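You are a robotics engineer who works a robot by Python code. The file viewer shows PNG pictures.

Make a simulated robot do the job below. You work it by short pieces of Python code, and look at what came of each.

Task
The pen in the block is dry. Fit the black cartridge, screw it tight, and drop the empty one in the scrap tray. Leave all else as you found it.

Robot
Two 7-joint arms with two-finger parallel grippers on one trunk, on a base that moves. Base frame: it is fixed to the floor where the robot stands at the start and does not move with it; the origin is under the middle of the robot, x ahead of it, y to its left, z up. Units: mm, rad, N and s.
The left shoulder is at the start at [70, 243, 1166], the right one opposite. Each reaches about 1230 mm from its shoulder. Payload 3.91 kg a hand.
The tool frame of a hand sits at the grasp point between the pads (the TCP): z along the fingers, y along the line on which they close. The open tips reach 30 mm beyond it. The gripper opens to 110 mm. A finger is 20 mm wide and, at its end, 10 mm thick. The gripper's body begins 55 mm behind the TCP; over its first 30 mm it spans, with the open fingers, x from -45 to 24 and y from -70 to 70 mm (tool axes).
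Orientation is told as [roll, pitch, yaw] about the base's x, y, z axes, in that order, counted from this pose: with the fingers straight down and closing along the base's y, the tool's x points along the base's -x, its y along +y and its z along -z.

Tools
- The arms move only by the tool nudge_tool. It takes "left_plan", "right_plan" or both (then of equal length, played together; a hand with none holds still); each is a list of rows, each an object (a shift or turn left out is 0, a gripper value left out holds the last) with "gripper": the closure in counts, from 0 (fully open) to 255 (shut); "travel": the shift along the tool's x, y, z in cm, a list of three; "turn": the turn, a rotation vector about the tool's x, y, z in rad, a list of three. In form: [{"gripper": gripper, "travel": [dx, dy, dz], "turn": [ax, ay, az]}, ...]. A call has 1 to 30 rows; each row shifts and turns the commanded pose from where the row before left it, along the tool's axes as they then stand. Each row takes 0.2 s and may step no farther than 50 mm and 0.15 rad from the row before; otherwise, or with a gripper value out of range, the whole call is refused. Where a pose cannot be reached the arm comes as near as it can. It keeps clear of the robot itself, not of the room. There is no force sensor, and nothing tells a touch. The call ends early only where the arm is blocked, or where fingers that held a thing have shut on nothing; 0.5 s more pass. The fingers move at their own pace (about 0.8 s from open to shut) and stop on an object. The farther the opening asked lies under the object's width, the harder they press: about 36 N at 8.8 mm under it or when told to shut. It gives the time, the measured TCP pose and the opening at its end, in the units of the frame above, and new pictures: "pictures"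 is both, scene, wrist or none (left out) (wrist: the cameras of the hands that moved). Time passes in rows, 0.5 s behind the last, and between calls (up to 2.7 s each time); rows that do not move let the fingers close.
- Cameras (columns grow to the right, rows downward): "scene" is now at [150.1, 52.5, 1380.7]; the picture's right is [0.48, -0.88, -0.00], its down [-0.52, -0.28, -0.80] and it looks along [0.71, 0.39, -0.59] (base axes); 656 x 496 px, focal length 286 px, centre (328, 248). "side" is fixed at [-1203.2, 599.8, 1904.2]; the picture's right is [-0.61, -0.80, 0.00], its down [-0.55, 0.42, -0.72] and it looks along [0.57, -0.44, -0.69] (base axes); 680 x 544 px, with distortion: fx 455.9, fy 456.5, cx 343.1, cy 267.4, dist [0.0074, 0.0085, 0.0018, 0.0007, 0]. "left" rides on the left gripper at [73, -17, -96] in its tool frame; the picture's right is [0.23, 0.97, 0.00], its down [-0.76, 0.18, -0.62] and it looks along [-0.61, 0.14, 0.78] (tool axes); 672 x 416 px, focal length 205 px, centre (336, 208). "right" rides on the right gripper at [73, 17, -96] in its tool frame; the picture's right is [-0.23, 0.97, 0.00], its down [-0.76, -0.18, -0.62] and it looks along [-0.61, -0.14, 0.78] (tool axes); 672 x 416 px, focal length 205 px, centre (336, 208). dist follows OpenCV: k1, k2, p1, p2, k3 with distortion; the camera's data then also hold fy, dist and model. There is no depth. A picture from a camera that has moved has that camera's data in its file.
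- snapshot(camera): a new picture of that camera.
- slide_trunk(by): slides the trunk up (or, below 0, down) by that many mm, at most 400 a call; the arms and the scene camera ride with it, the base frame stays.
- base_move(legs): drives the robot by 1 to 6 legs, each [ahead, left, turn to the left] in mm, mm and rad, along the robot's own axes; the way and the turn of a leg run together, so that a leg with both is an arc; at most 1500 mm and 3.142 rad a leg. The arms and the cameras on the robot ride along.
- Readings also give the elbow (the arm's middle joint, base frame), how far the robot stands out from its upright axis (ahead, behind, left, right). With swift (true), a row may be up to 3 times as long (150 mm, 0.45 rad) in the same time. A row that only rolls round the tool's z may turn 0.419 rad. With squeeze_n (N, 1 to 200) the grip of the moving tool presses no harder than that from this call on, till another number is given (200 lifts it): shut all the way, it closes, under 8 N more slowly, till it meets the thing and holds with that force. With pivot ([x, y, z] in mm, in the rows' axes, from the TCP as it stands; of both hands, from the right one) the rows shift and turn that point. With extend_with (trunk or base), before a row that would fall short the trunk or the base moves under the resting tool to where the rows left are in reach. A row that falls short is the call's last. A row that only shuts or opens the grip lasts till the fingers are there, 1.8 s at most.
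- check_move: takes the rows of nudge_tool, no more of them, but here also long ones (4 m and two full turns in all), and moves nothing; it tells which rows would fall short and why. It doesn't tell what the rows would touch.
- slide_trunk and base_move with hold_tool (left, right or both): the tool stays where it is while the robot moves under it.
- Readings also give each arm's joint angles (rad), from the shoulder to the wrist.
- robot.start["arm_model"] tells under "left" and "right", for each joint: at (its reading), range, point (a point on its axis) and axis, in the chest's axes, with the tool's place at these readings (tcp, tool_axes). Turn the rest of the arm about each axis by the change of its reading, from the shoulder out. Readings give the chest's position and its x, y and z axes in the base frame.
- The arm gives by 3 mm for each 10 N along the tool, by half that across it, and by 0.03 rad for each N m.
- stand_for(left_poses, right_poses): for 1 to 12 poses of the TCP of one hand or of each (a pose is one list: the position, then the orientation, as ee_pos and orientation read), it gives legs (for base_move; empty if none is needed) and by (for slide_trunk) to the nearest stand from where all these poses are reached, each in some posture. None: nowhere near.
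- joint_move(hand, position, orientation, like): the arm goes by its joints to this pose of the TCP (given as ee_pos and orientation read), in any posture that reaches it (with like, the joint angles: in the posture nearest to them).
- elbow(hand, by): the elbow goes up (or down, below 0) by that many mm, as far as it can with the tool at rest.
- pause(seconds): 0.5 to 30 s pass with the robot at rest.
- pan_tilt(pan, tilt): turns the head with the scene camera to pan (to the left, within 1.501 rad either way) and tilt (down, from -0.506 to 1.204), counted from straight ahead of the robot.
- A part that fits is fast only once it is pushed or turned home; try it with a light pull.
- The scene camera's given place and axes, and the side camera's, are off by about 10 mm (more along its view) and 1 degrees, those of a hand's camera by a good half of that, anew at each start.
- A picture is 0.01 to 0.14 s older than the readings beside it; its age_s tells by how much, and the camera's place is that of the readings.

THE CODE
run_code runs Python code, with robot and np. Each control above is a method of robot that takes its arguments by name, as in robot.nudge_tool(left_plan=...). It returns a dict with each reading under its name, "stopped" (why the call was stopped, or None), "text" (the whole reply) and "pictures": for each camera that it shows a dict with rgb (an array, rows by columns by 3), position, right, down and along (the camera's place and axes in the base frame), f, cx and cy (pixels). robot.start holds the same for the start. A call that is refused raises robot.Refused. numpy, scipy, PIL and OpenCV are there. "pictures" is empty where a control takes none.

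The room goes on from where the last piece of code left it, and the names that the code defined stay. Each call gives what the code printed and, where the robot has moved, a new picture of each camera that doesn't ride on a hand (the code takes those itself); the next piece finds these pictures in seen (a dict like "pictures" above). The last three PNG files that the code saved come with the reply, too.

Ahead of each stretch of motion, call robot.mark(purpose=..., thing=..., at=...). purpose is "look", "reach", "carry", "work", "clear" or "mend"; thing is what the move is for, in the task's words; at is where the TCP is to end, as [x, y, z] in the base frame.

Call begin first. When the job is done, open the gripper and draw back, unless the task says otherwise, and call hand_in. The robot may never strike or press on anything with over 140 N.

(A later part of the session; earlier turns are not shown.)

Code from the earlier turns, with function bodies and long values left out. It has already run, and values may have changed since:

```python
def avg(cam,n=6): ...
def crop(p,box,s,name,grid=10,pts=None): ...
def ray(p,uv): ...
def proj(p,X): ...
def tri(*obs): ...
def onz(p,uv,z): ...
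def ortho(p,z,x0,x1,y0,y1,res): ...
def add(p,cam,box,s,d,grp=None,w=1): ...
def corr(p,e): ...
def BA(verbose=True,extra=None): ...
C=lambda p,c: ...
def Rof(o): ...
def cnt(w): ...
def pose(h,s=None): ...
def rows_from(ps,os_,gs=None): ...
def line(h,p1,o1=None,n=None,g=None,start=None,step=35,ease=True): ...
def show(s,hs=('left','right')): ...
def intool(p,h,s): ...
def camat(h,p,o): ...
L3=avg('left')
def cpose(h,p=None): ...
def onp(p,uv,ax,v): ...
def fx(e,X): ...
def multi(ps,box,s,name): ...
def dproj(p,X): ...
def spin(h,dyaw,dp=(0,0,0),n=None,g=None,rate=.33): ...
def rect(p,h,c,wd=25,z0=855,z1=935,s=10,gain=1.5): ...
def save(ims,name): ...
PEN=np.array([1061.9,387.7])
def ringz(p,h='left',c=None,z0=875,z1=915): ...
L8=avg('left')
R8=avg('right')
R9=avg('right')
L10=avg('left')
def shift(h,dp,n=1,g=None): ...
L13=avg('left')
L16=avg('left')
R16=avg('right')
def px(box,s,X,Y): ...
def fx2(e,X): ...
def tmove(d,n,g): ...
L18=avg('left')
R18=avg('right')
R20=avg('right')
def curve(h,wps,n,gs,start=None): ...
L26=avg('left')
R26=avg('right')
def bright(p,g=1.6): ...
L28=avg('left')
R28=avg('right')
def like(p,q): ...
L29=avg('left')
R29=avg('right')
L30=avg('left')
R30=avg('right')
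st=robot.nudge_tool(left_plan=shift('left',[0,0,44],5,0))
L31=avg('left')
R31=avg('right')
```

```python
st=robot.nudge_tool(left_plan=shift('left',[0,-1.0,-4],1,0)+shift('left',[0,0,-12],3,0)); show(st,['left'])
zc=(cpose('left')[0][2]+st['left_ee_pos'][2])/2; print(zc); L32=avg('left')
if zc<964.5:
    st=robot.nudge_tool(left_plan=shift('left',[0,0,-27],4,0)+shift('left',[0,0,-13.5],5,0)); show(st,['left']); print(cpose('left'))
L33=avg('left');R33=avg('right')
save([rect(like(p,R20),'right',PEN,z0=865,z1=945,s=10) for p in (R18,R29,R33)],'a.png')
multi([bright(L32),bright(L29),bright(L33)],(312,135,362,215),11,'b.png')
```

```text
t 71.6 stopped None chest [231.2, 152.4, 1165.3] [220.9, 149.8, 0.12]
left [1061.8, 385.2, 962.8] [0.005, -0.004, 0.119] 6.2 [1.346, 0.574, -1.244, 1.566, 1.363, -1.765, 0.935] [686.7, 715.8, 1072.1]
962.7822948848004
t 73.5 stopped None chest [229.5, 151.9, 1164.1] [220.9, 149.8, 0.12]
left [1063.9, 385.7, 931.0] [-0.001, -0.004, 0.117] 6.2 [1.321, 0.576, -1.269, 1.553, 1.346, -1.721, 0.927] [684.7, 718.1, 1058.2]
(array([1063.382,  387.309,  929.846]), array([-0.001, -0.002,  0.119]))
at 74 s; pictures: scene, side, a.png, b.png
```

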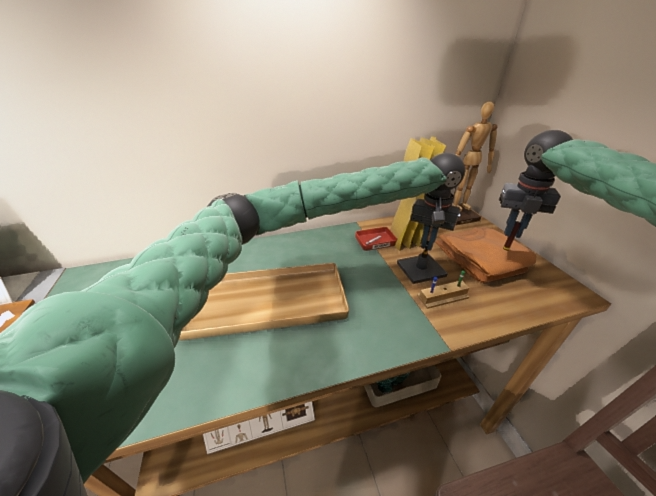

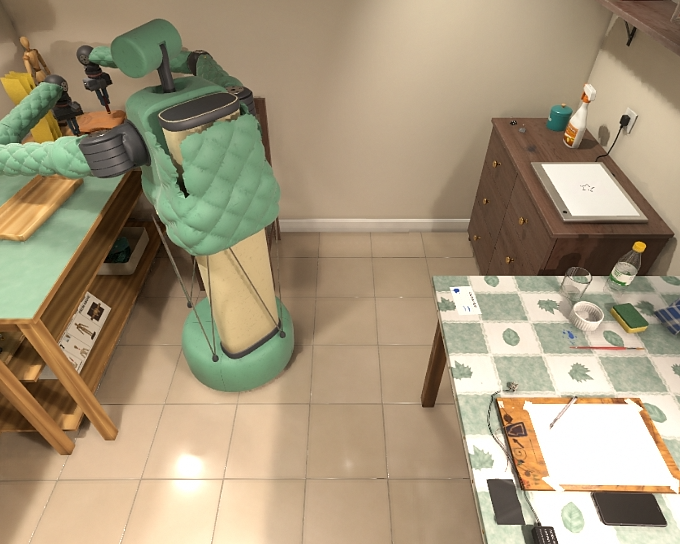

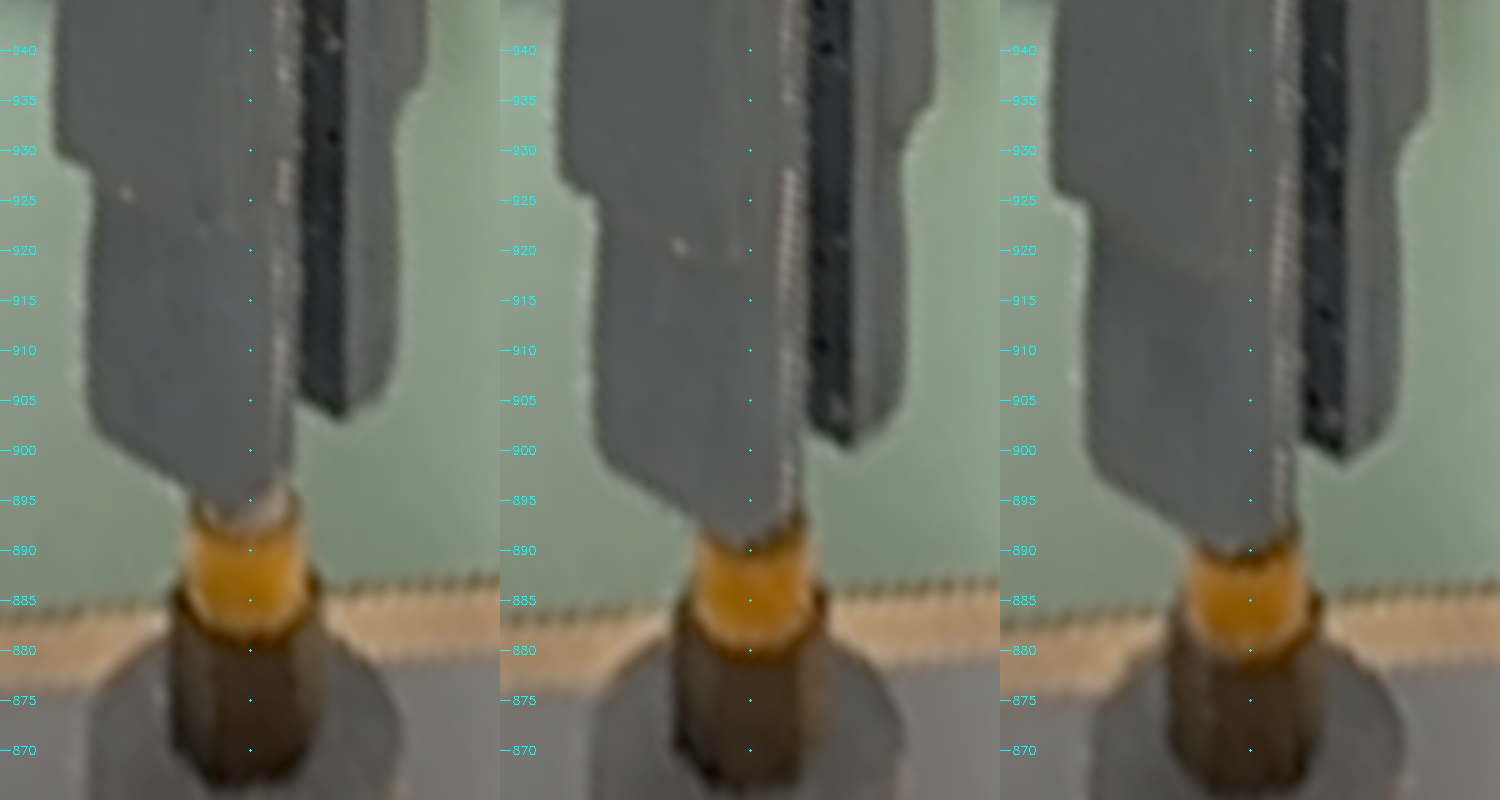

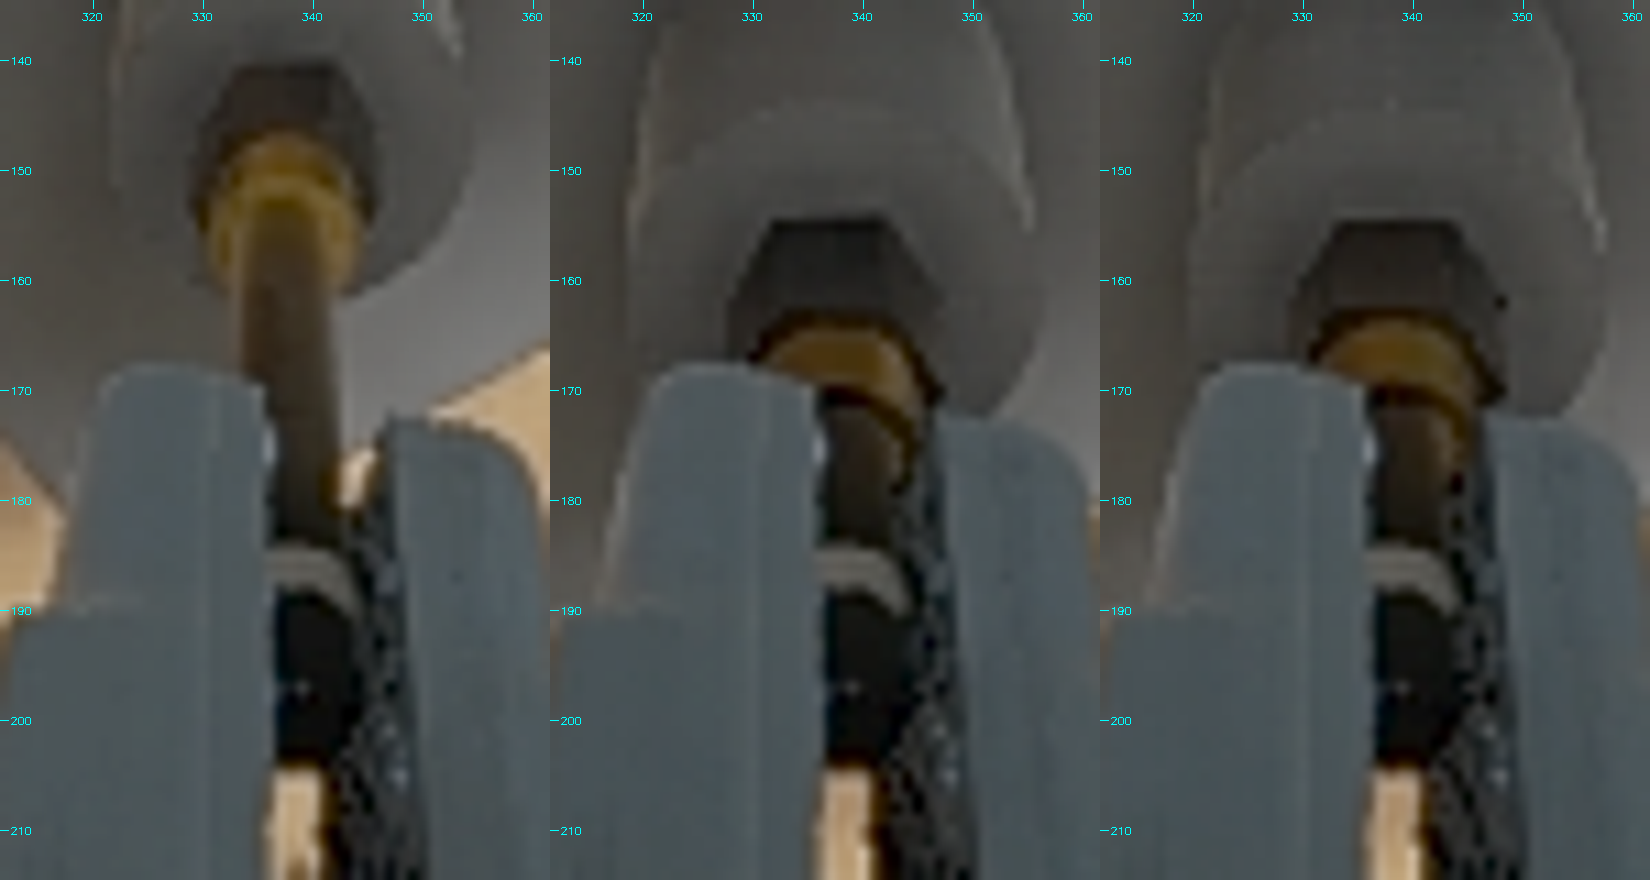

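```python
robot.mark(purpose='clear',thing='black cartridge',at=[935,565,960])
st=robot.nudge_tool(left_plan=shift('left',[0,.7,7],2,0)+[{'gripper':int(cnt(28))}]); show(st,['left'])
pl,ol=pose('left');pr,orr=pose('right');pr=(pr+cpose('right')[0])/2
W=np.array([935,565,960.]);T=np.array([1062,387.8,1010.])
ss=lambda u:(lambda t:.4*t+.6*(3*t*t-2*t**3))(np.clip(u,0,1))
N=13
lp=[];rp=[]
for i in range(N+1):
    u=ss((i-3)/9); zl=np.interp(i,[0,1,2,3,4,6,12],[pl[2],pl[2]+8,pl[2]+22,pl[2]+36,pl[2]+42,pl[2]+42,960]); lp.append(np.r_[(pl+(W-pl)*u)[:2],zl])
    v=ss((i-3)/10); zr=pr[2]+(T[2]-pr[2])*ss((i-1)/8); rp.append(np.r_[(pr+(T-pr)*v)[:2],zr])
ll=rows_from(lp,[ol]*(N+1),[28]*N); rr=rows_from(rp,[orr+(np.array([0,0,orr[2]])-orr)*i/N*.8 for i in range(N+1)],[0]*N)
print(robot.check_move(left_plan=ll,right_plan=rr)['text'])
robot.mark(purpose='carry',thing='pen barrel back to the pen',at=T.tolist())
st=robot.nudge_tool(left_plan=ll,right_plan=rr,squeeze_n=200); show(st); print(cpose('right'))
L34=avg('left');R34=avg('right')
save([rect(p,'left',PEN,z0=855,z1=965,s=10) for p in (L16,L34)],'a.png')
multi([bright(R16,1.3),bright(R34,1.3)],(305,105,365,240),8,'b.png')
```

```text
t 74.7 stopped None chest [230.4, 152.0, 1163.6] [220.9, 149.8, 0.12]
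left [1063.3, 386.4, 928.1] [-0.002, 0.001, 0.119] 28.1 [1.319, 0.578, -1.267, 1.557, 1.347, -1.723, 0.929] [683.3, 719.4, 1058.2]
every row is in reach
t 77.7 stopped None chest [229.5, 154.9, 1163.8] [220.9, 149.8, 0.12]
left [935.5, 565.9, 960.2] [-0.002, 0.001, 0.119] 28.1 [1.276, 0.967, -1.197, 1.855, 1.436, -1.735, 0.843] [529.8, 858.1, 1081.2]
right [1063.5, 386.3, 1011.8] [-0.003, 0.005, -2.834] 14.6 [1.567, 0.183, -1.473, 1.312, 1.534, -1.651, -2.201] [855.0, -81.4, 1167.1]
(array([1063.28 ,  385.838, 1010.932]), array([-0.004,  0.005, -2.836]))
at 78 s; pictures: scene, side, a.png, b.png
```

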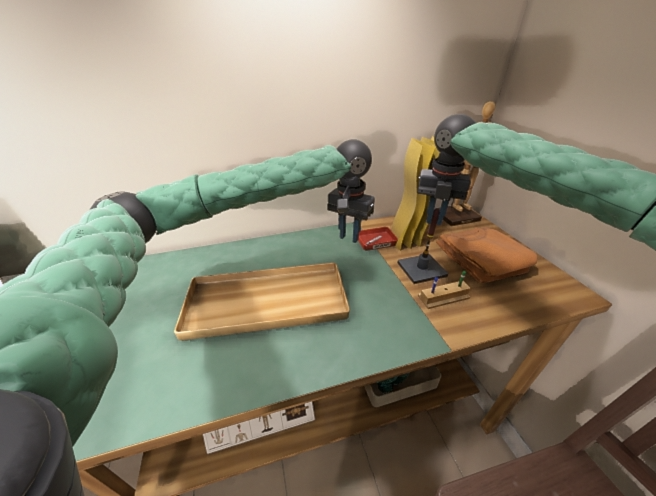

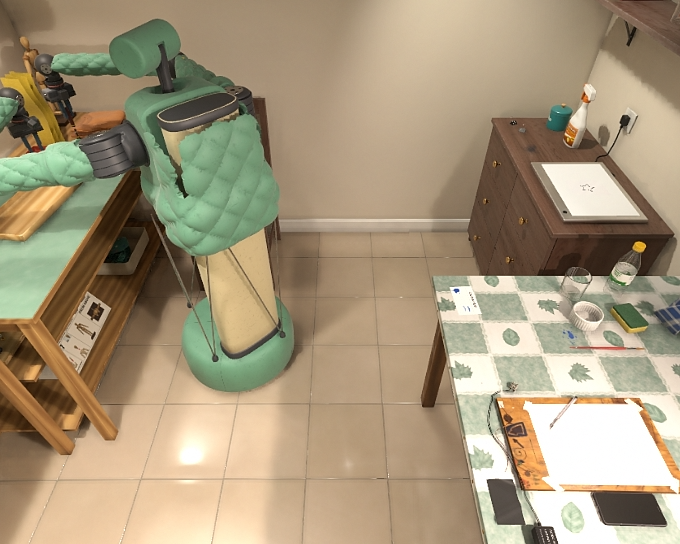

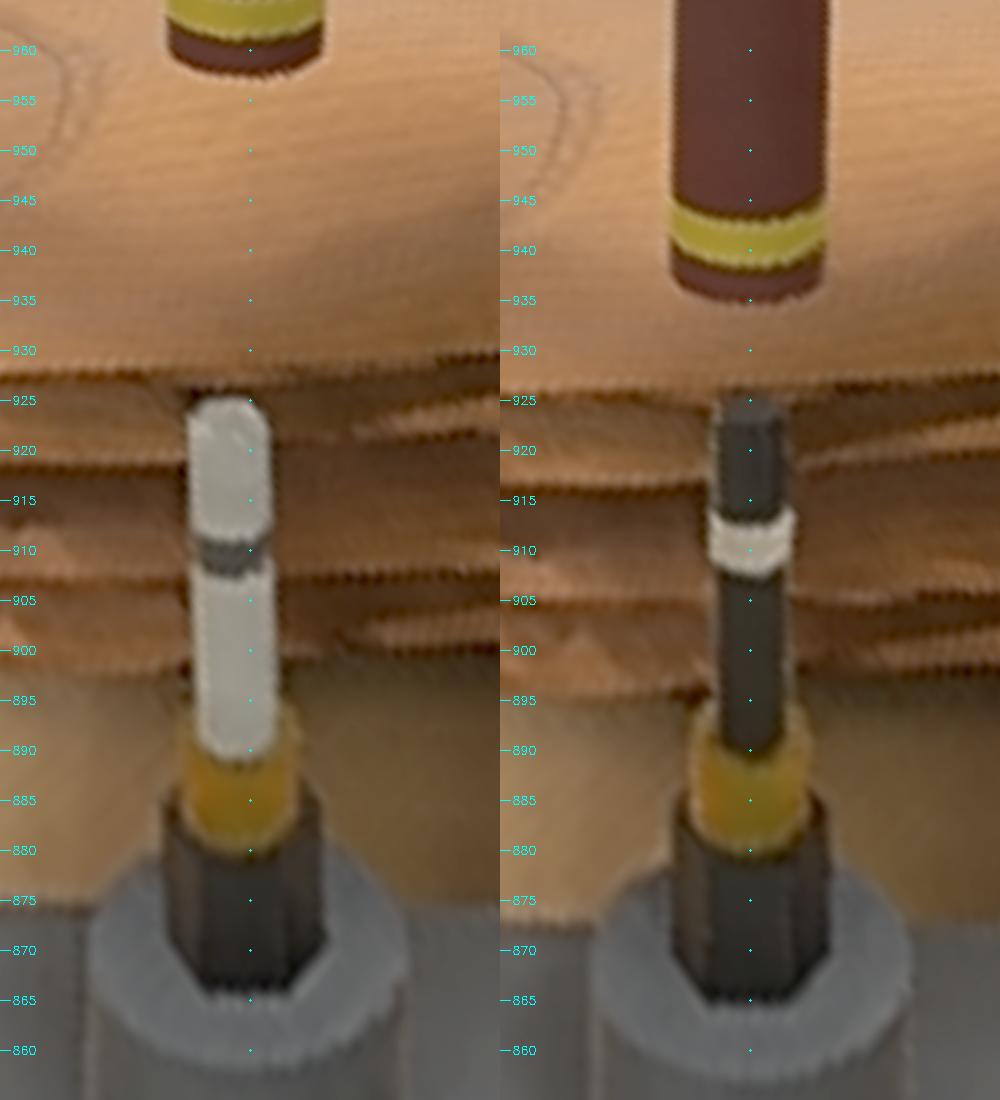

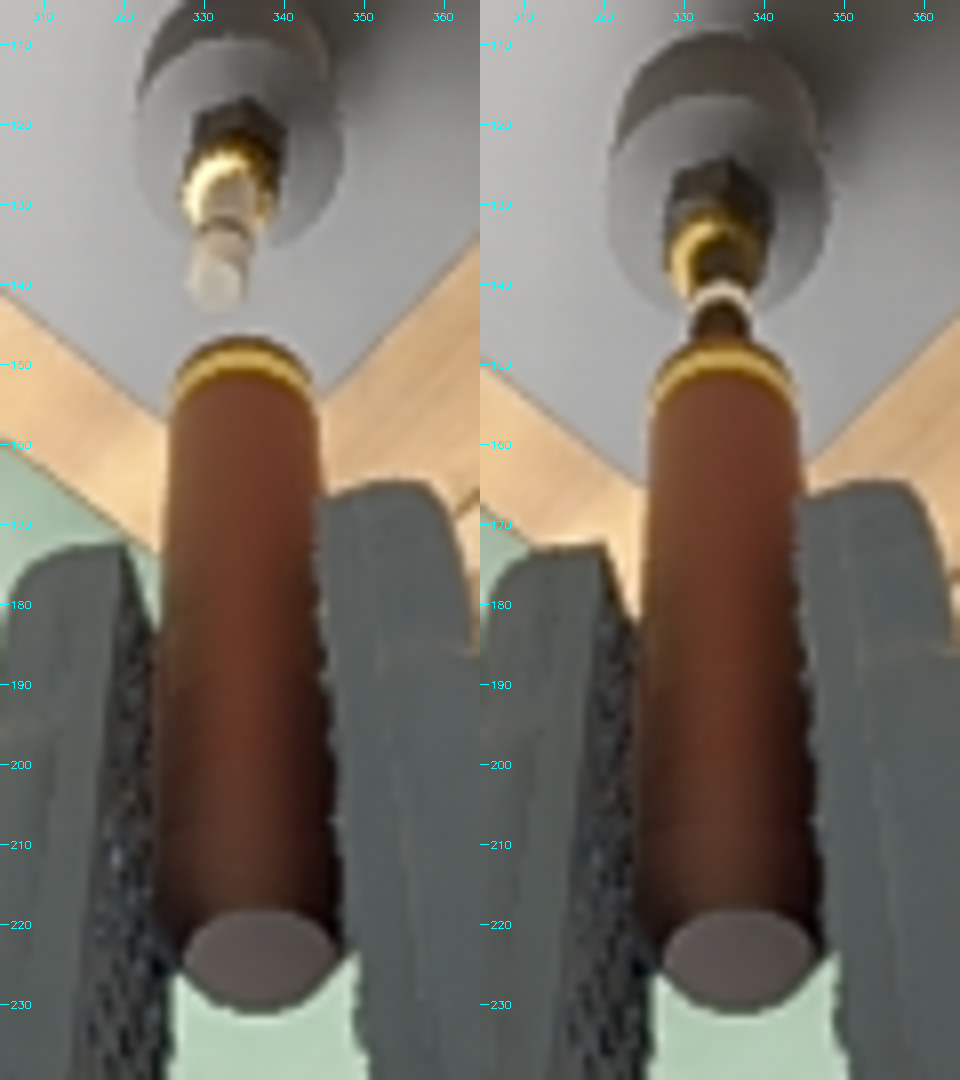

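```python
robot.mark(purpose='carry',thing='pen barrel onto the pen',at=[1063,386,962])
st=robot.nudge_tool(right_plan=shift('right',[0,0,-41],7,0)); show(st,['right']); print(cpose('right'))
L35=avg('left');R35=avg('right')
save([rect(p,'left',PEN,z0=860,z1=925,s=14) for p in (L34,L35)],'a.png')
multi([bright(R9,1.3),bright(R35,1.3)],(310,120,360,180),14,'b.png')
```

```text
t 79.4 stopped None chest [229.4, 154.8, 1163.8] [220.9, 149.8, 0.12]
right [1063.1, 386.7, 971.6] [-0.005, 0.005, -2.834] 14.6 [1.525, 0.183, -1.487, 1.316, 1.499, -1.62, -2.199] [860.2, -79.9, 1141.1]
(array([1062.359,  386.831,  971.831]), array([-0.004,  0.003, -2.836]))
at 79 s; pictures: scene, side, a.png, b.png
```

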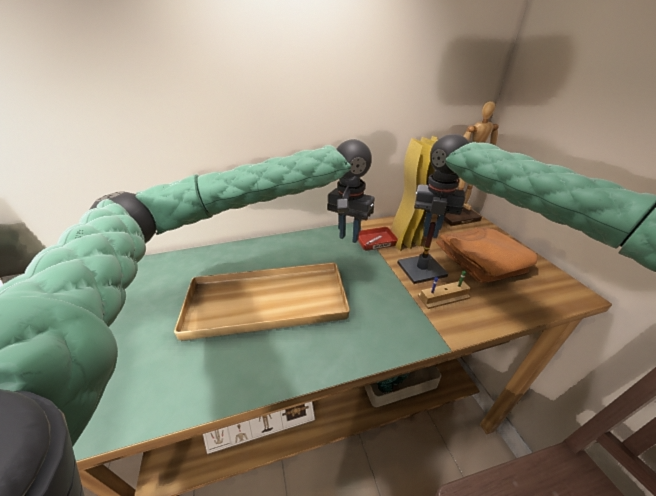

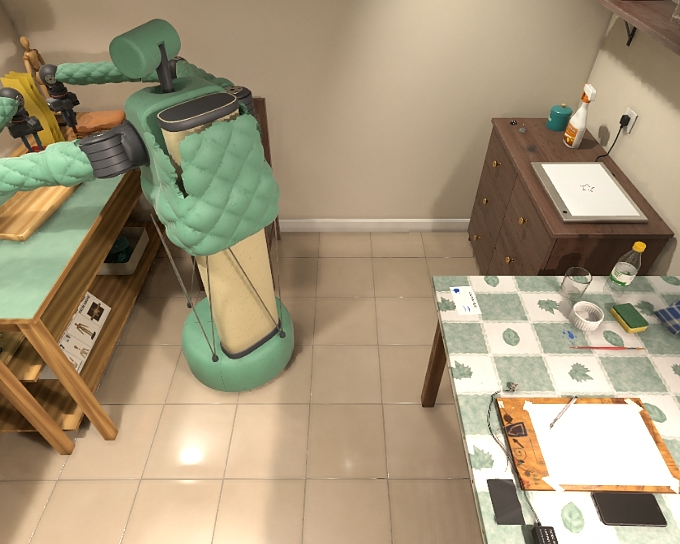

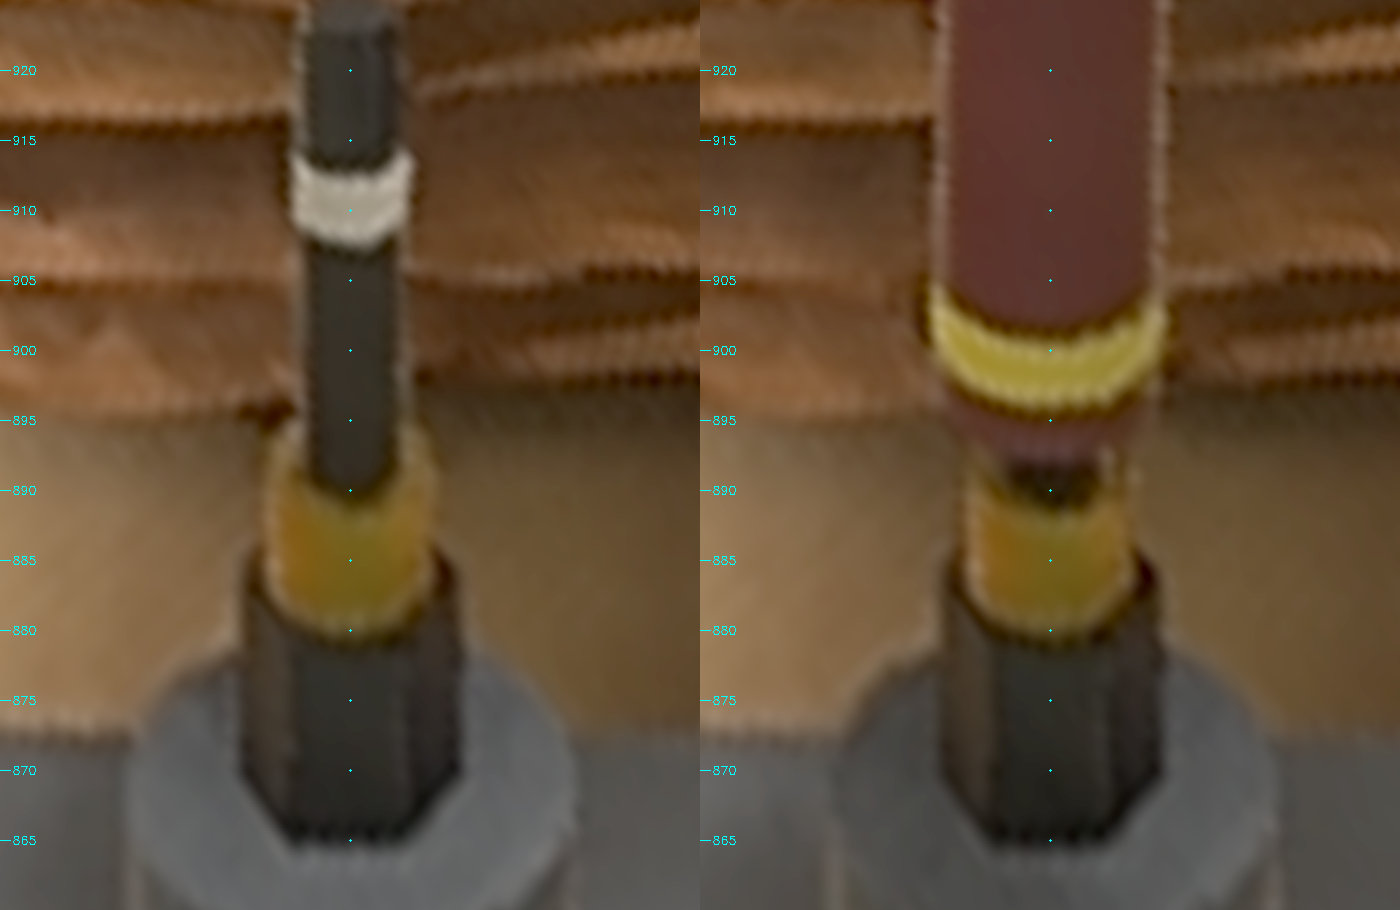

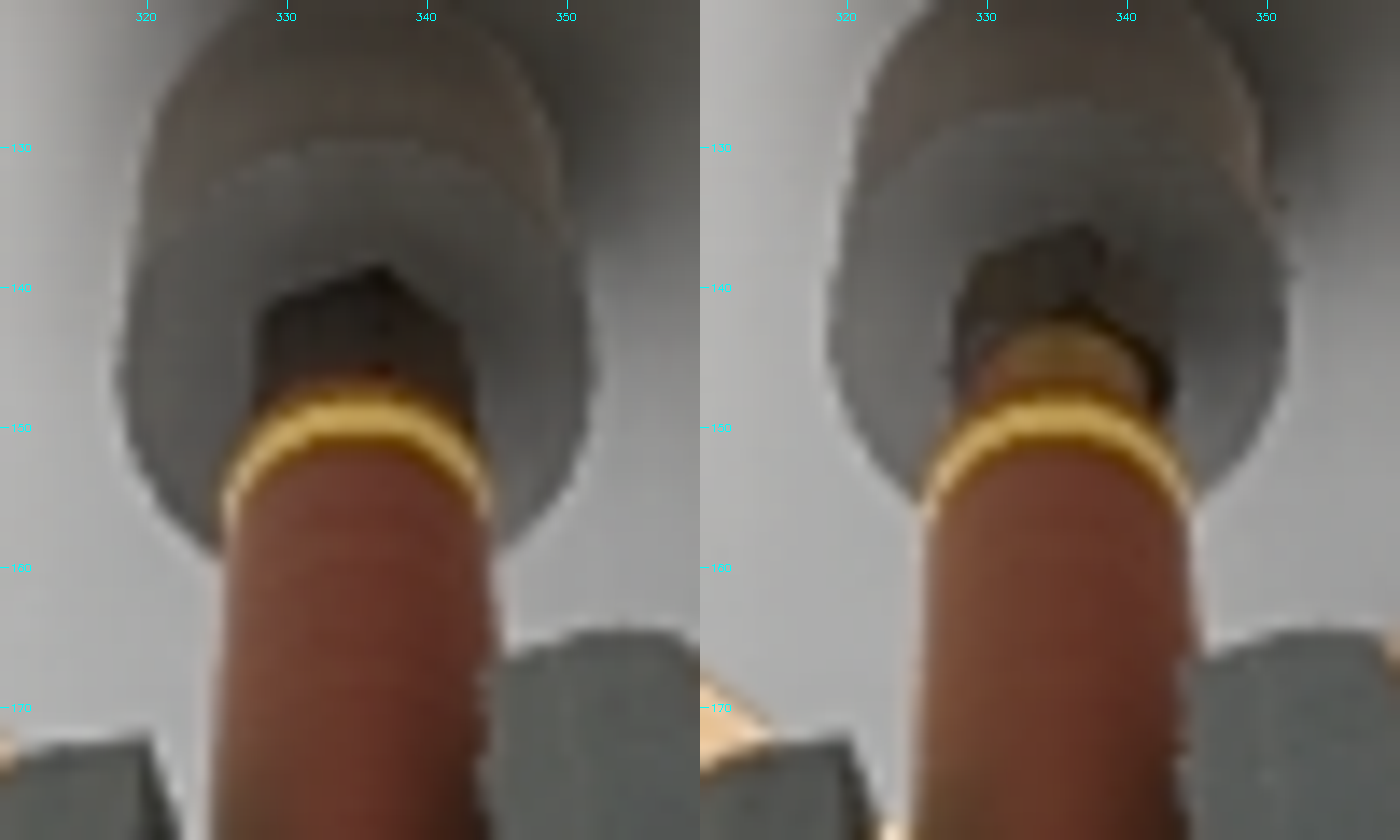

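```python
st=robot.nudge_tool(right_plan=shift('right',[0,0,-11.3],5,0)); show(st,['right']); print(cpose('right'))
L36=avg('left');R36=avg('right')
print([ringz(p) for p in (L3,L8,L10,L13,L35,L36)])
save([rect(p,'left',PEN,z0=860,z1=925,s=10) for p in (L3,L13,L36)],'a.png')
multi([bright(R35,1.3),bright(R36,1.3)],(305,120,365,240),8,'b.png')
```

```text
t 80.6 stopped None chest [229.2, 154.8, 1163.8] [220.9, 149.8, 0.12]
right [1062.9, 387.2, 961.4] [-0.003, 0.003, -2.834] 14.6 [1.513, 0.183, -1.491, 1.314, 1.491, -1.611, -2.203] [857.3, -80.6, 1138.5]
(array([1061.849,  386.371,  960.943]), array([-0.004,  0.003, -2.835]))
[np.float64(885.37), np.float64(886.26), np.float64(886.61), np.float64(888.1), np.float64(898.38), np.float64(887.76)]
at 81 s; pictures: scene, side, a.png, b.png
```

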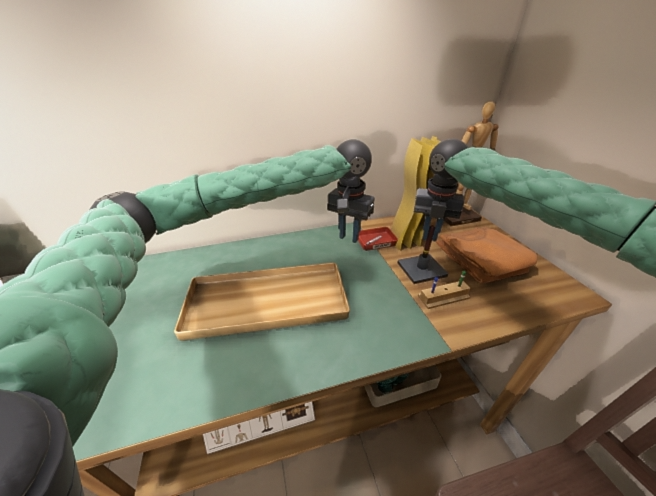

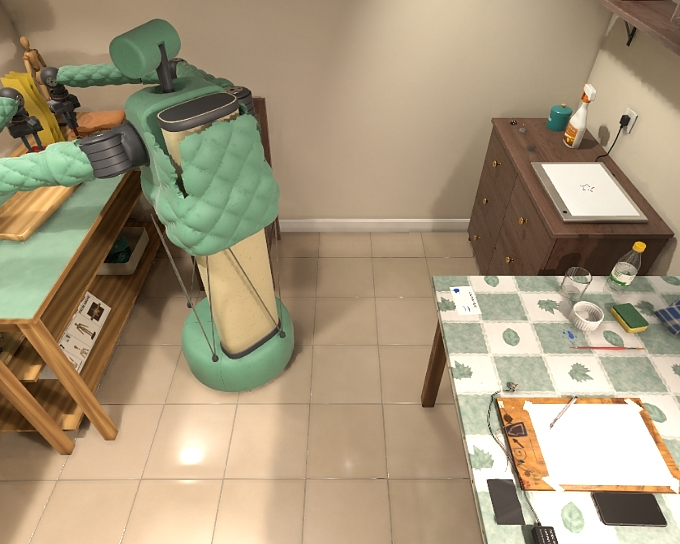

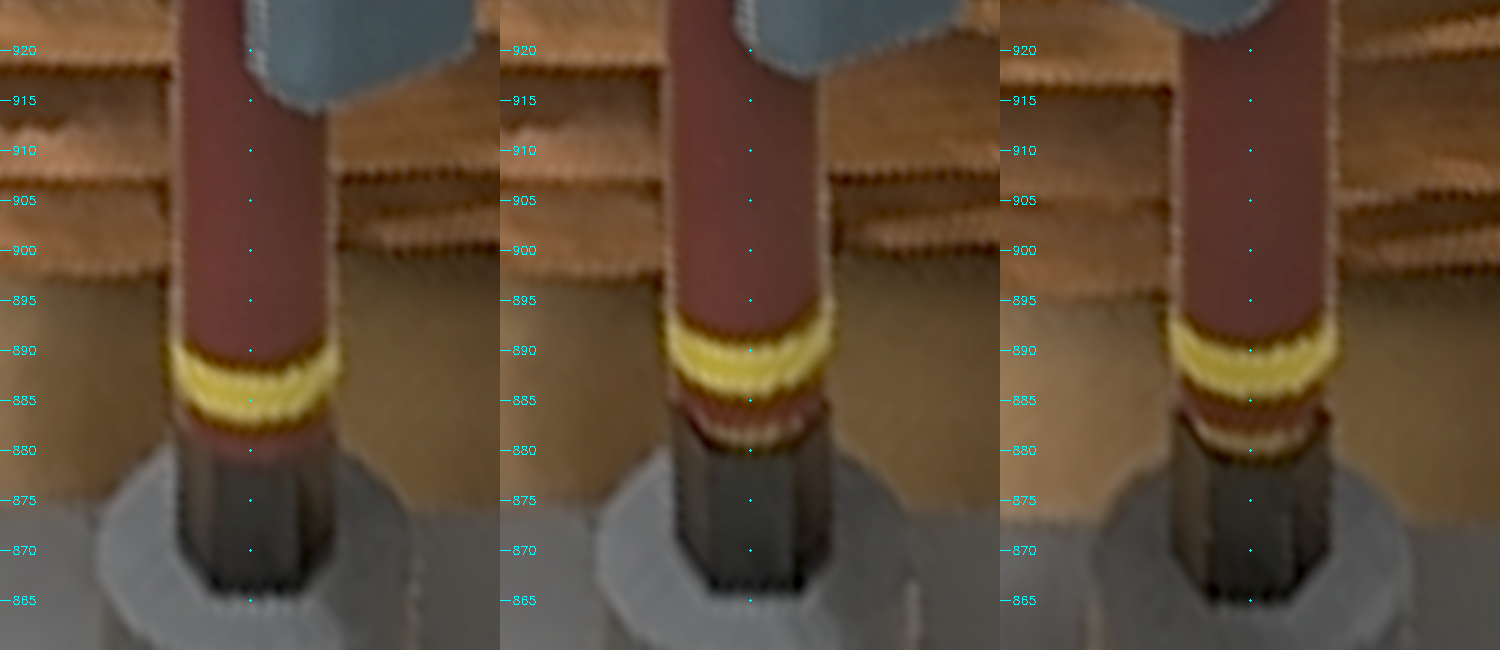

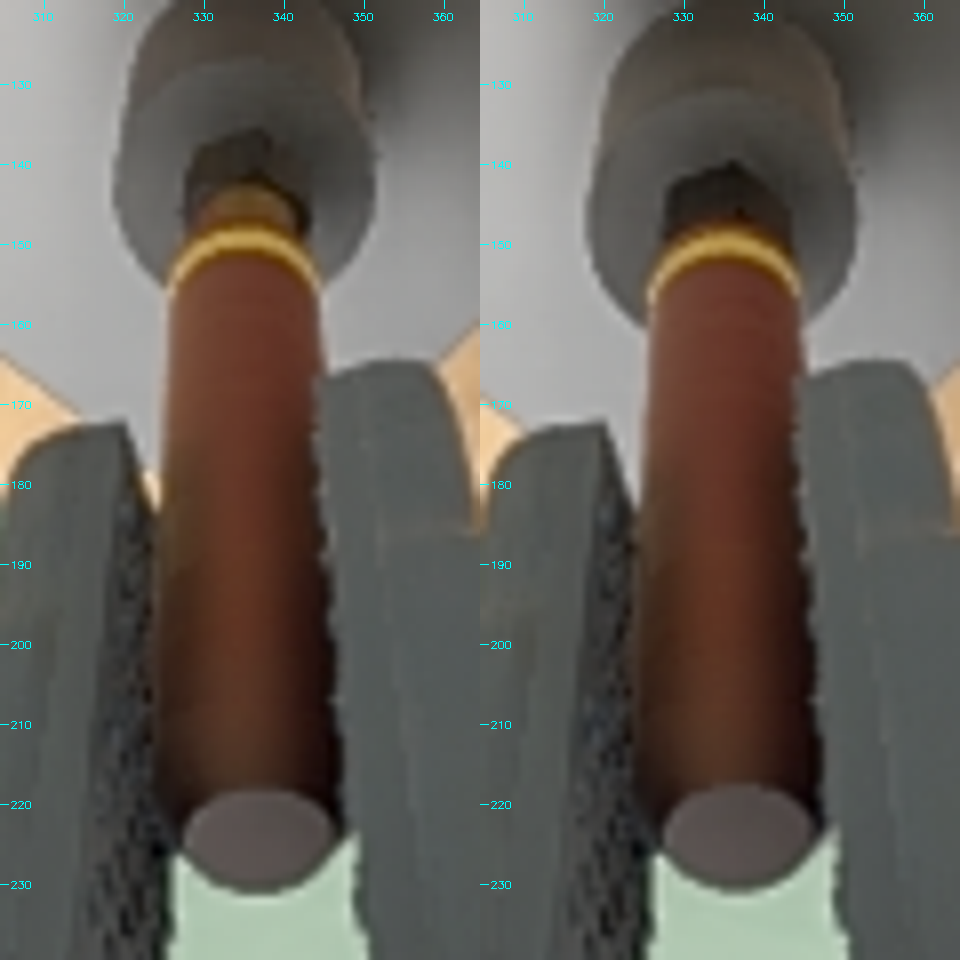

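```python
robot.mark(purpose='work',thing='pen barrel (screw on)',at=[1062,388,960])
rows=spin('right',-4.97,(-.5,.7,-2.0),g=0)
rows+=rows_from([np.zeros(3)]*2,[[0,0,-1.52],[.006,-.003,-1.65]],[0])
st=robot.nudge_tool(right_plan=rows); show(st,['right']); print(cpose('right'))
L37=avg('left');R37=avg('right')
print([ringz(like(p,L36)) for p in (L36,L37)])
save([rect(p,'left',PEN,z0=860,z1=925,s=10) for p in (L3,L36,like(L37,L36))],'a.png')
multi([R8,R37],(265,50,415,250),5,'b.png')
```

```text
t 84.8 stopped None chest [228.8, 155.0, 1163.8] [220.9, 149.8, 0.12]
right [1063.7, 387.2, 959.1] [0.0, 0.001, -1.653] 14.6 [1.407, 0.164, -1.326, 1.312, 1.349, -1.726, 2.882] [852.6, -71.4, 1084.4]
(array([1062.424,  387.025,  959.476]), array([-0.   ,  0.004, -1.655]))
[np.float64(887.76), np.float64(887.37)]
at 85 s; pictures: scene, side, a.png, b.png
```

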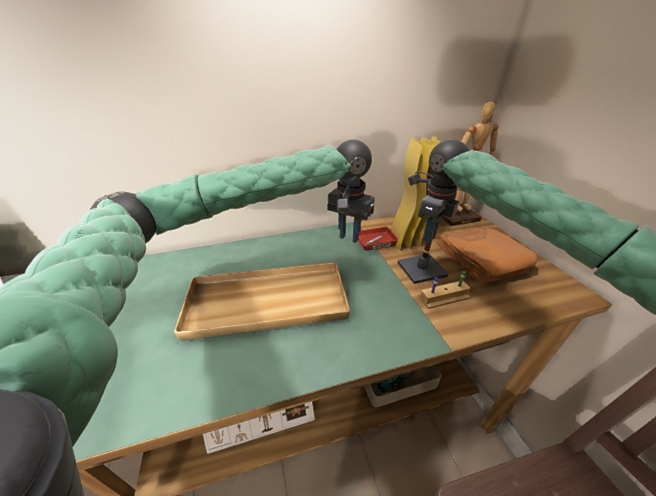

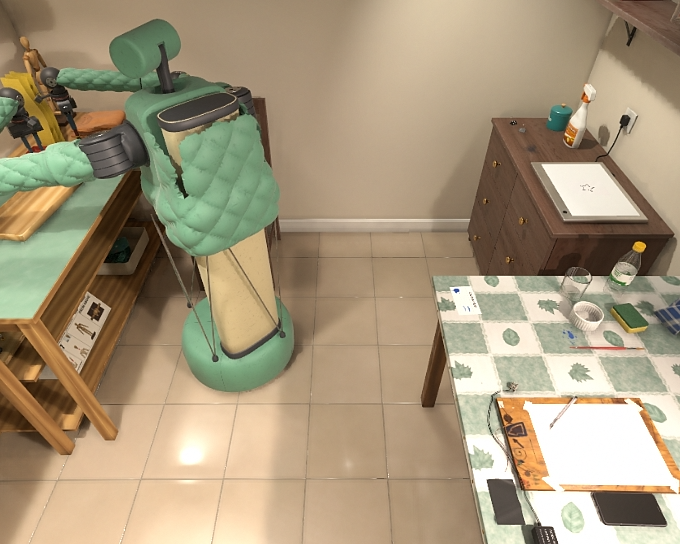

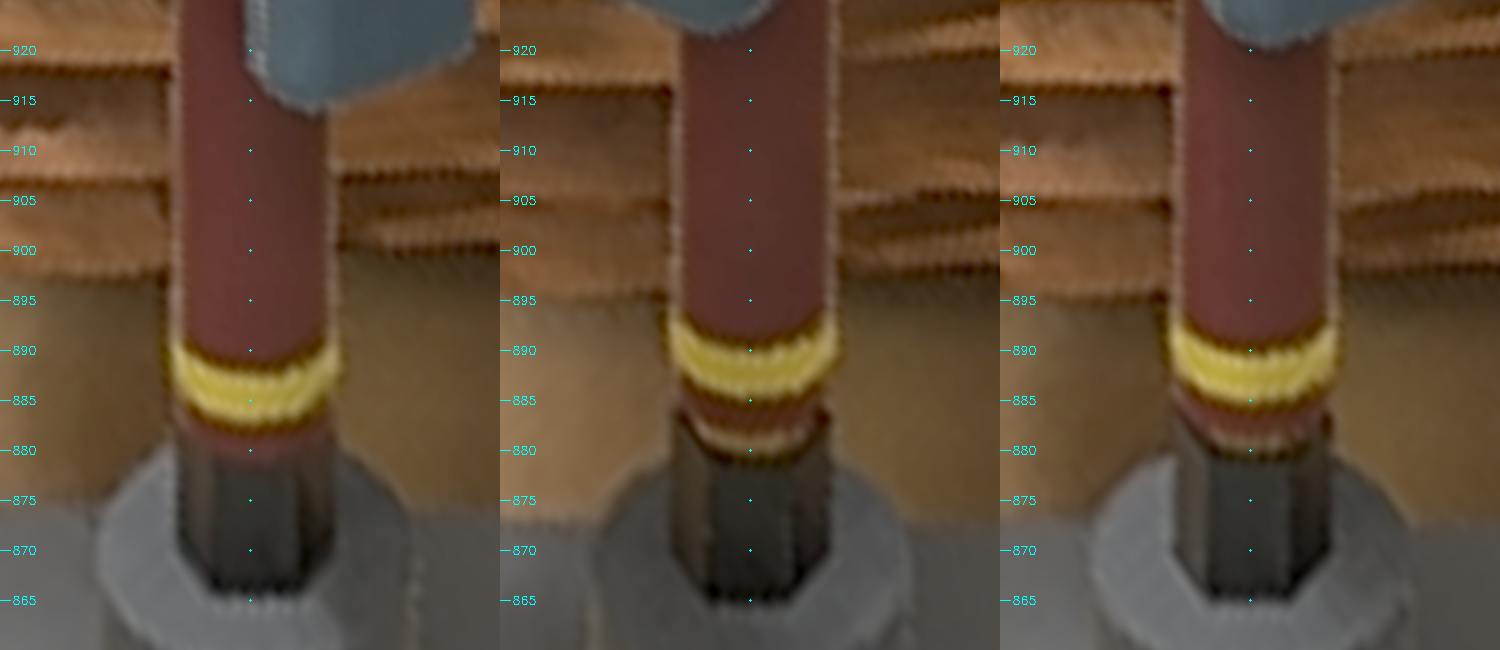

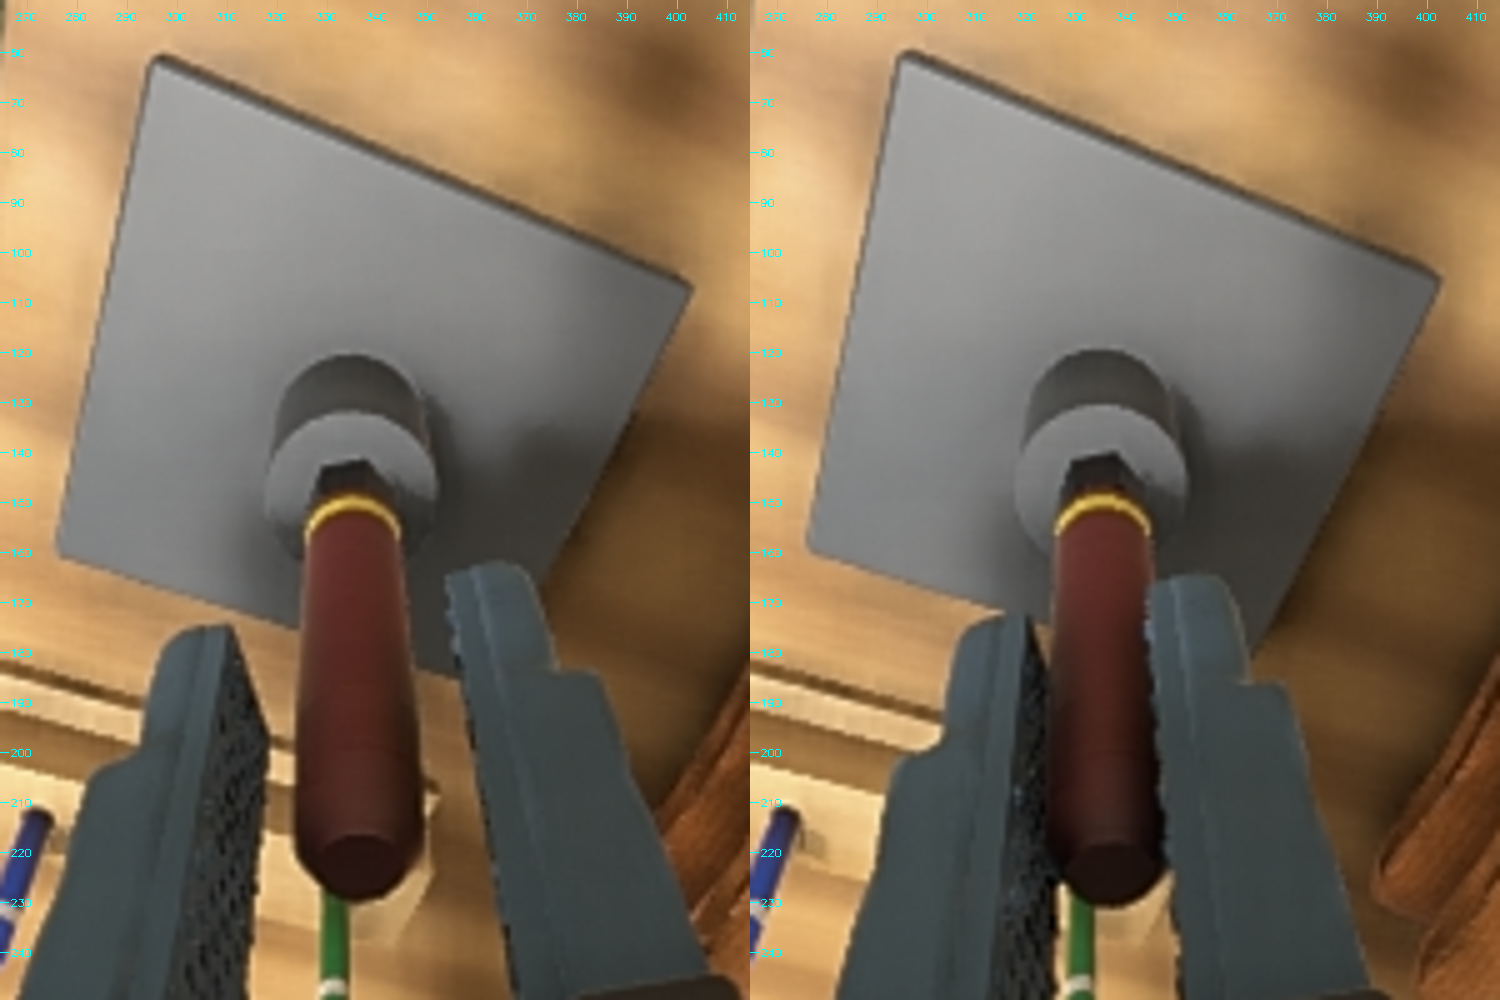

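```python
def rewind(a=5.1,dp=(0,0,1.2)):
    global st
    st=robot.nudge_tool(right_plan=[{'gripper':int(cnt(28))}]+spin('right',a,dp,rate=.39,g=28)); show(st,['right']); print(cpose('right'))
robot.mark(purpose='work',thing='pen barrel (new grip and screw on)',at=[1062,388,959])
rewind(dp=(0,.3,1.2))
L38=avg('left');R38=avg('right')
st=robot.nudge_tool(right_plan=[{'gripper':255}]+spin('right',-5.1,(0,0,-1.8),g=0)); show(st,['right']); print(cpose('right'))
L39=avg('left');R39=avg('right')
print([ringz(like(p,L36)) for p in (L36,L37,L38,L39)])
save([rect(p,'left',PEN,z0=860,z1=925,s=10) for p in (L3,like(L38,L36),like(L39,L36))],'a.png')
multi([R38,R37,R39],(265,50,415,250),3.6,'b.png')
```

```text
t 88.6 stopped None chest [228.8, 154.8, 1164.4] [220.9, 149.8, 0.12]
right [1064.8, 388.7, 958.6] [0.008, 0.005, -2.829] 28.8 [1.522, 0.178, -1.506, 1.309, 1.494, -1.607, -2.208] [856.2, -76.8, 1139.4]
(array([1064.872,  388.169,  958.736]), array([ 0.007,  0.005, -2.827]))
t 93.0 stopped None chest [229.5, 155.3, 1164.9] [220.9, 149.8, 0.12]
right [1063.1, 387.2, 957.8] [0.0, 0.005, -1.652] 15.1 [1.407, 0.166, -1.332, 1.312, 1.349, -1.721, 2.88] [851.6, -70.1, 1084.3]
(array([1063.461,  386.504,  957.558]), array([ 0.001,  0.003, -1.651]))
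[np.float64(887.76), np.float64(887.37), np.float64(887.28), np.float64(886.52)]
at 93 s; pictures: scene, side, a.png, b.png
```

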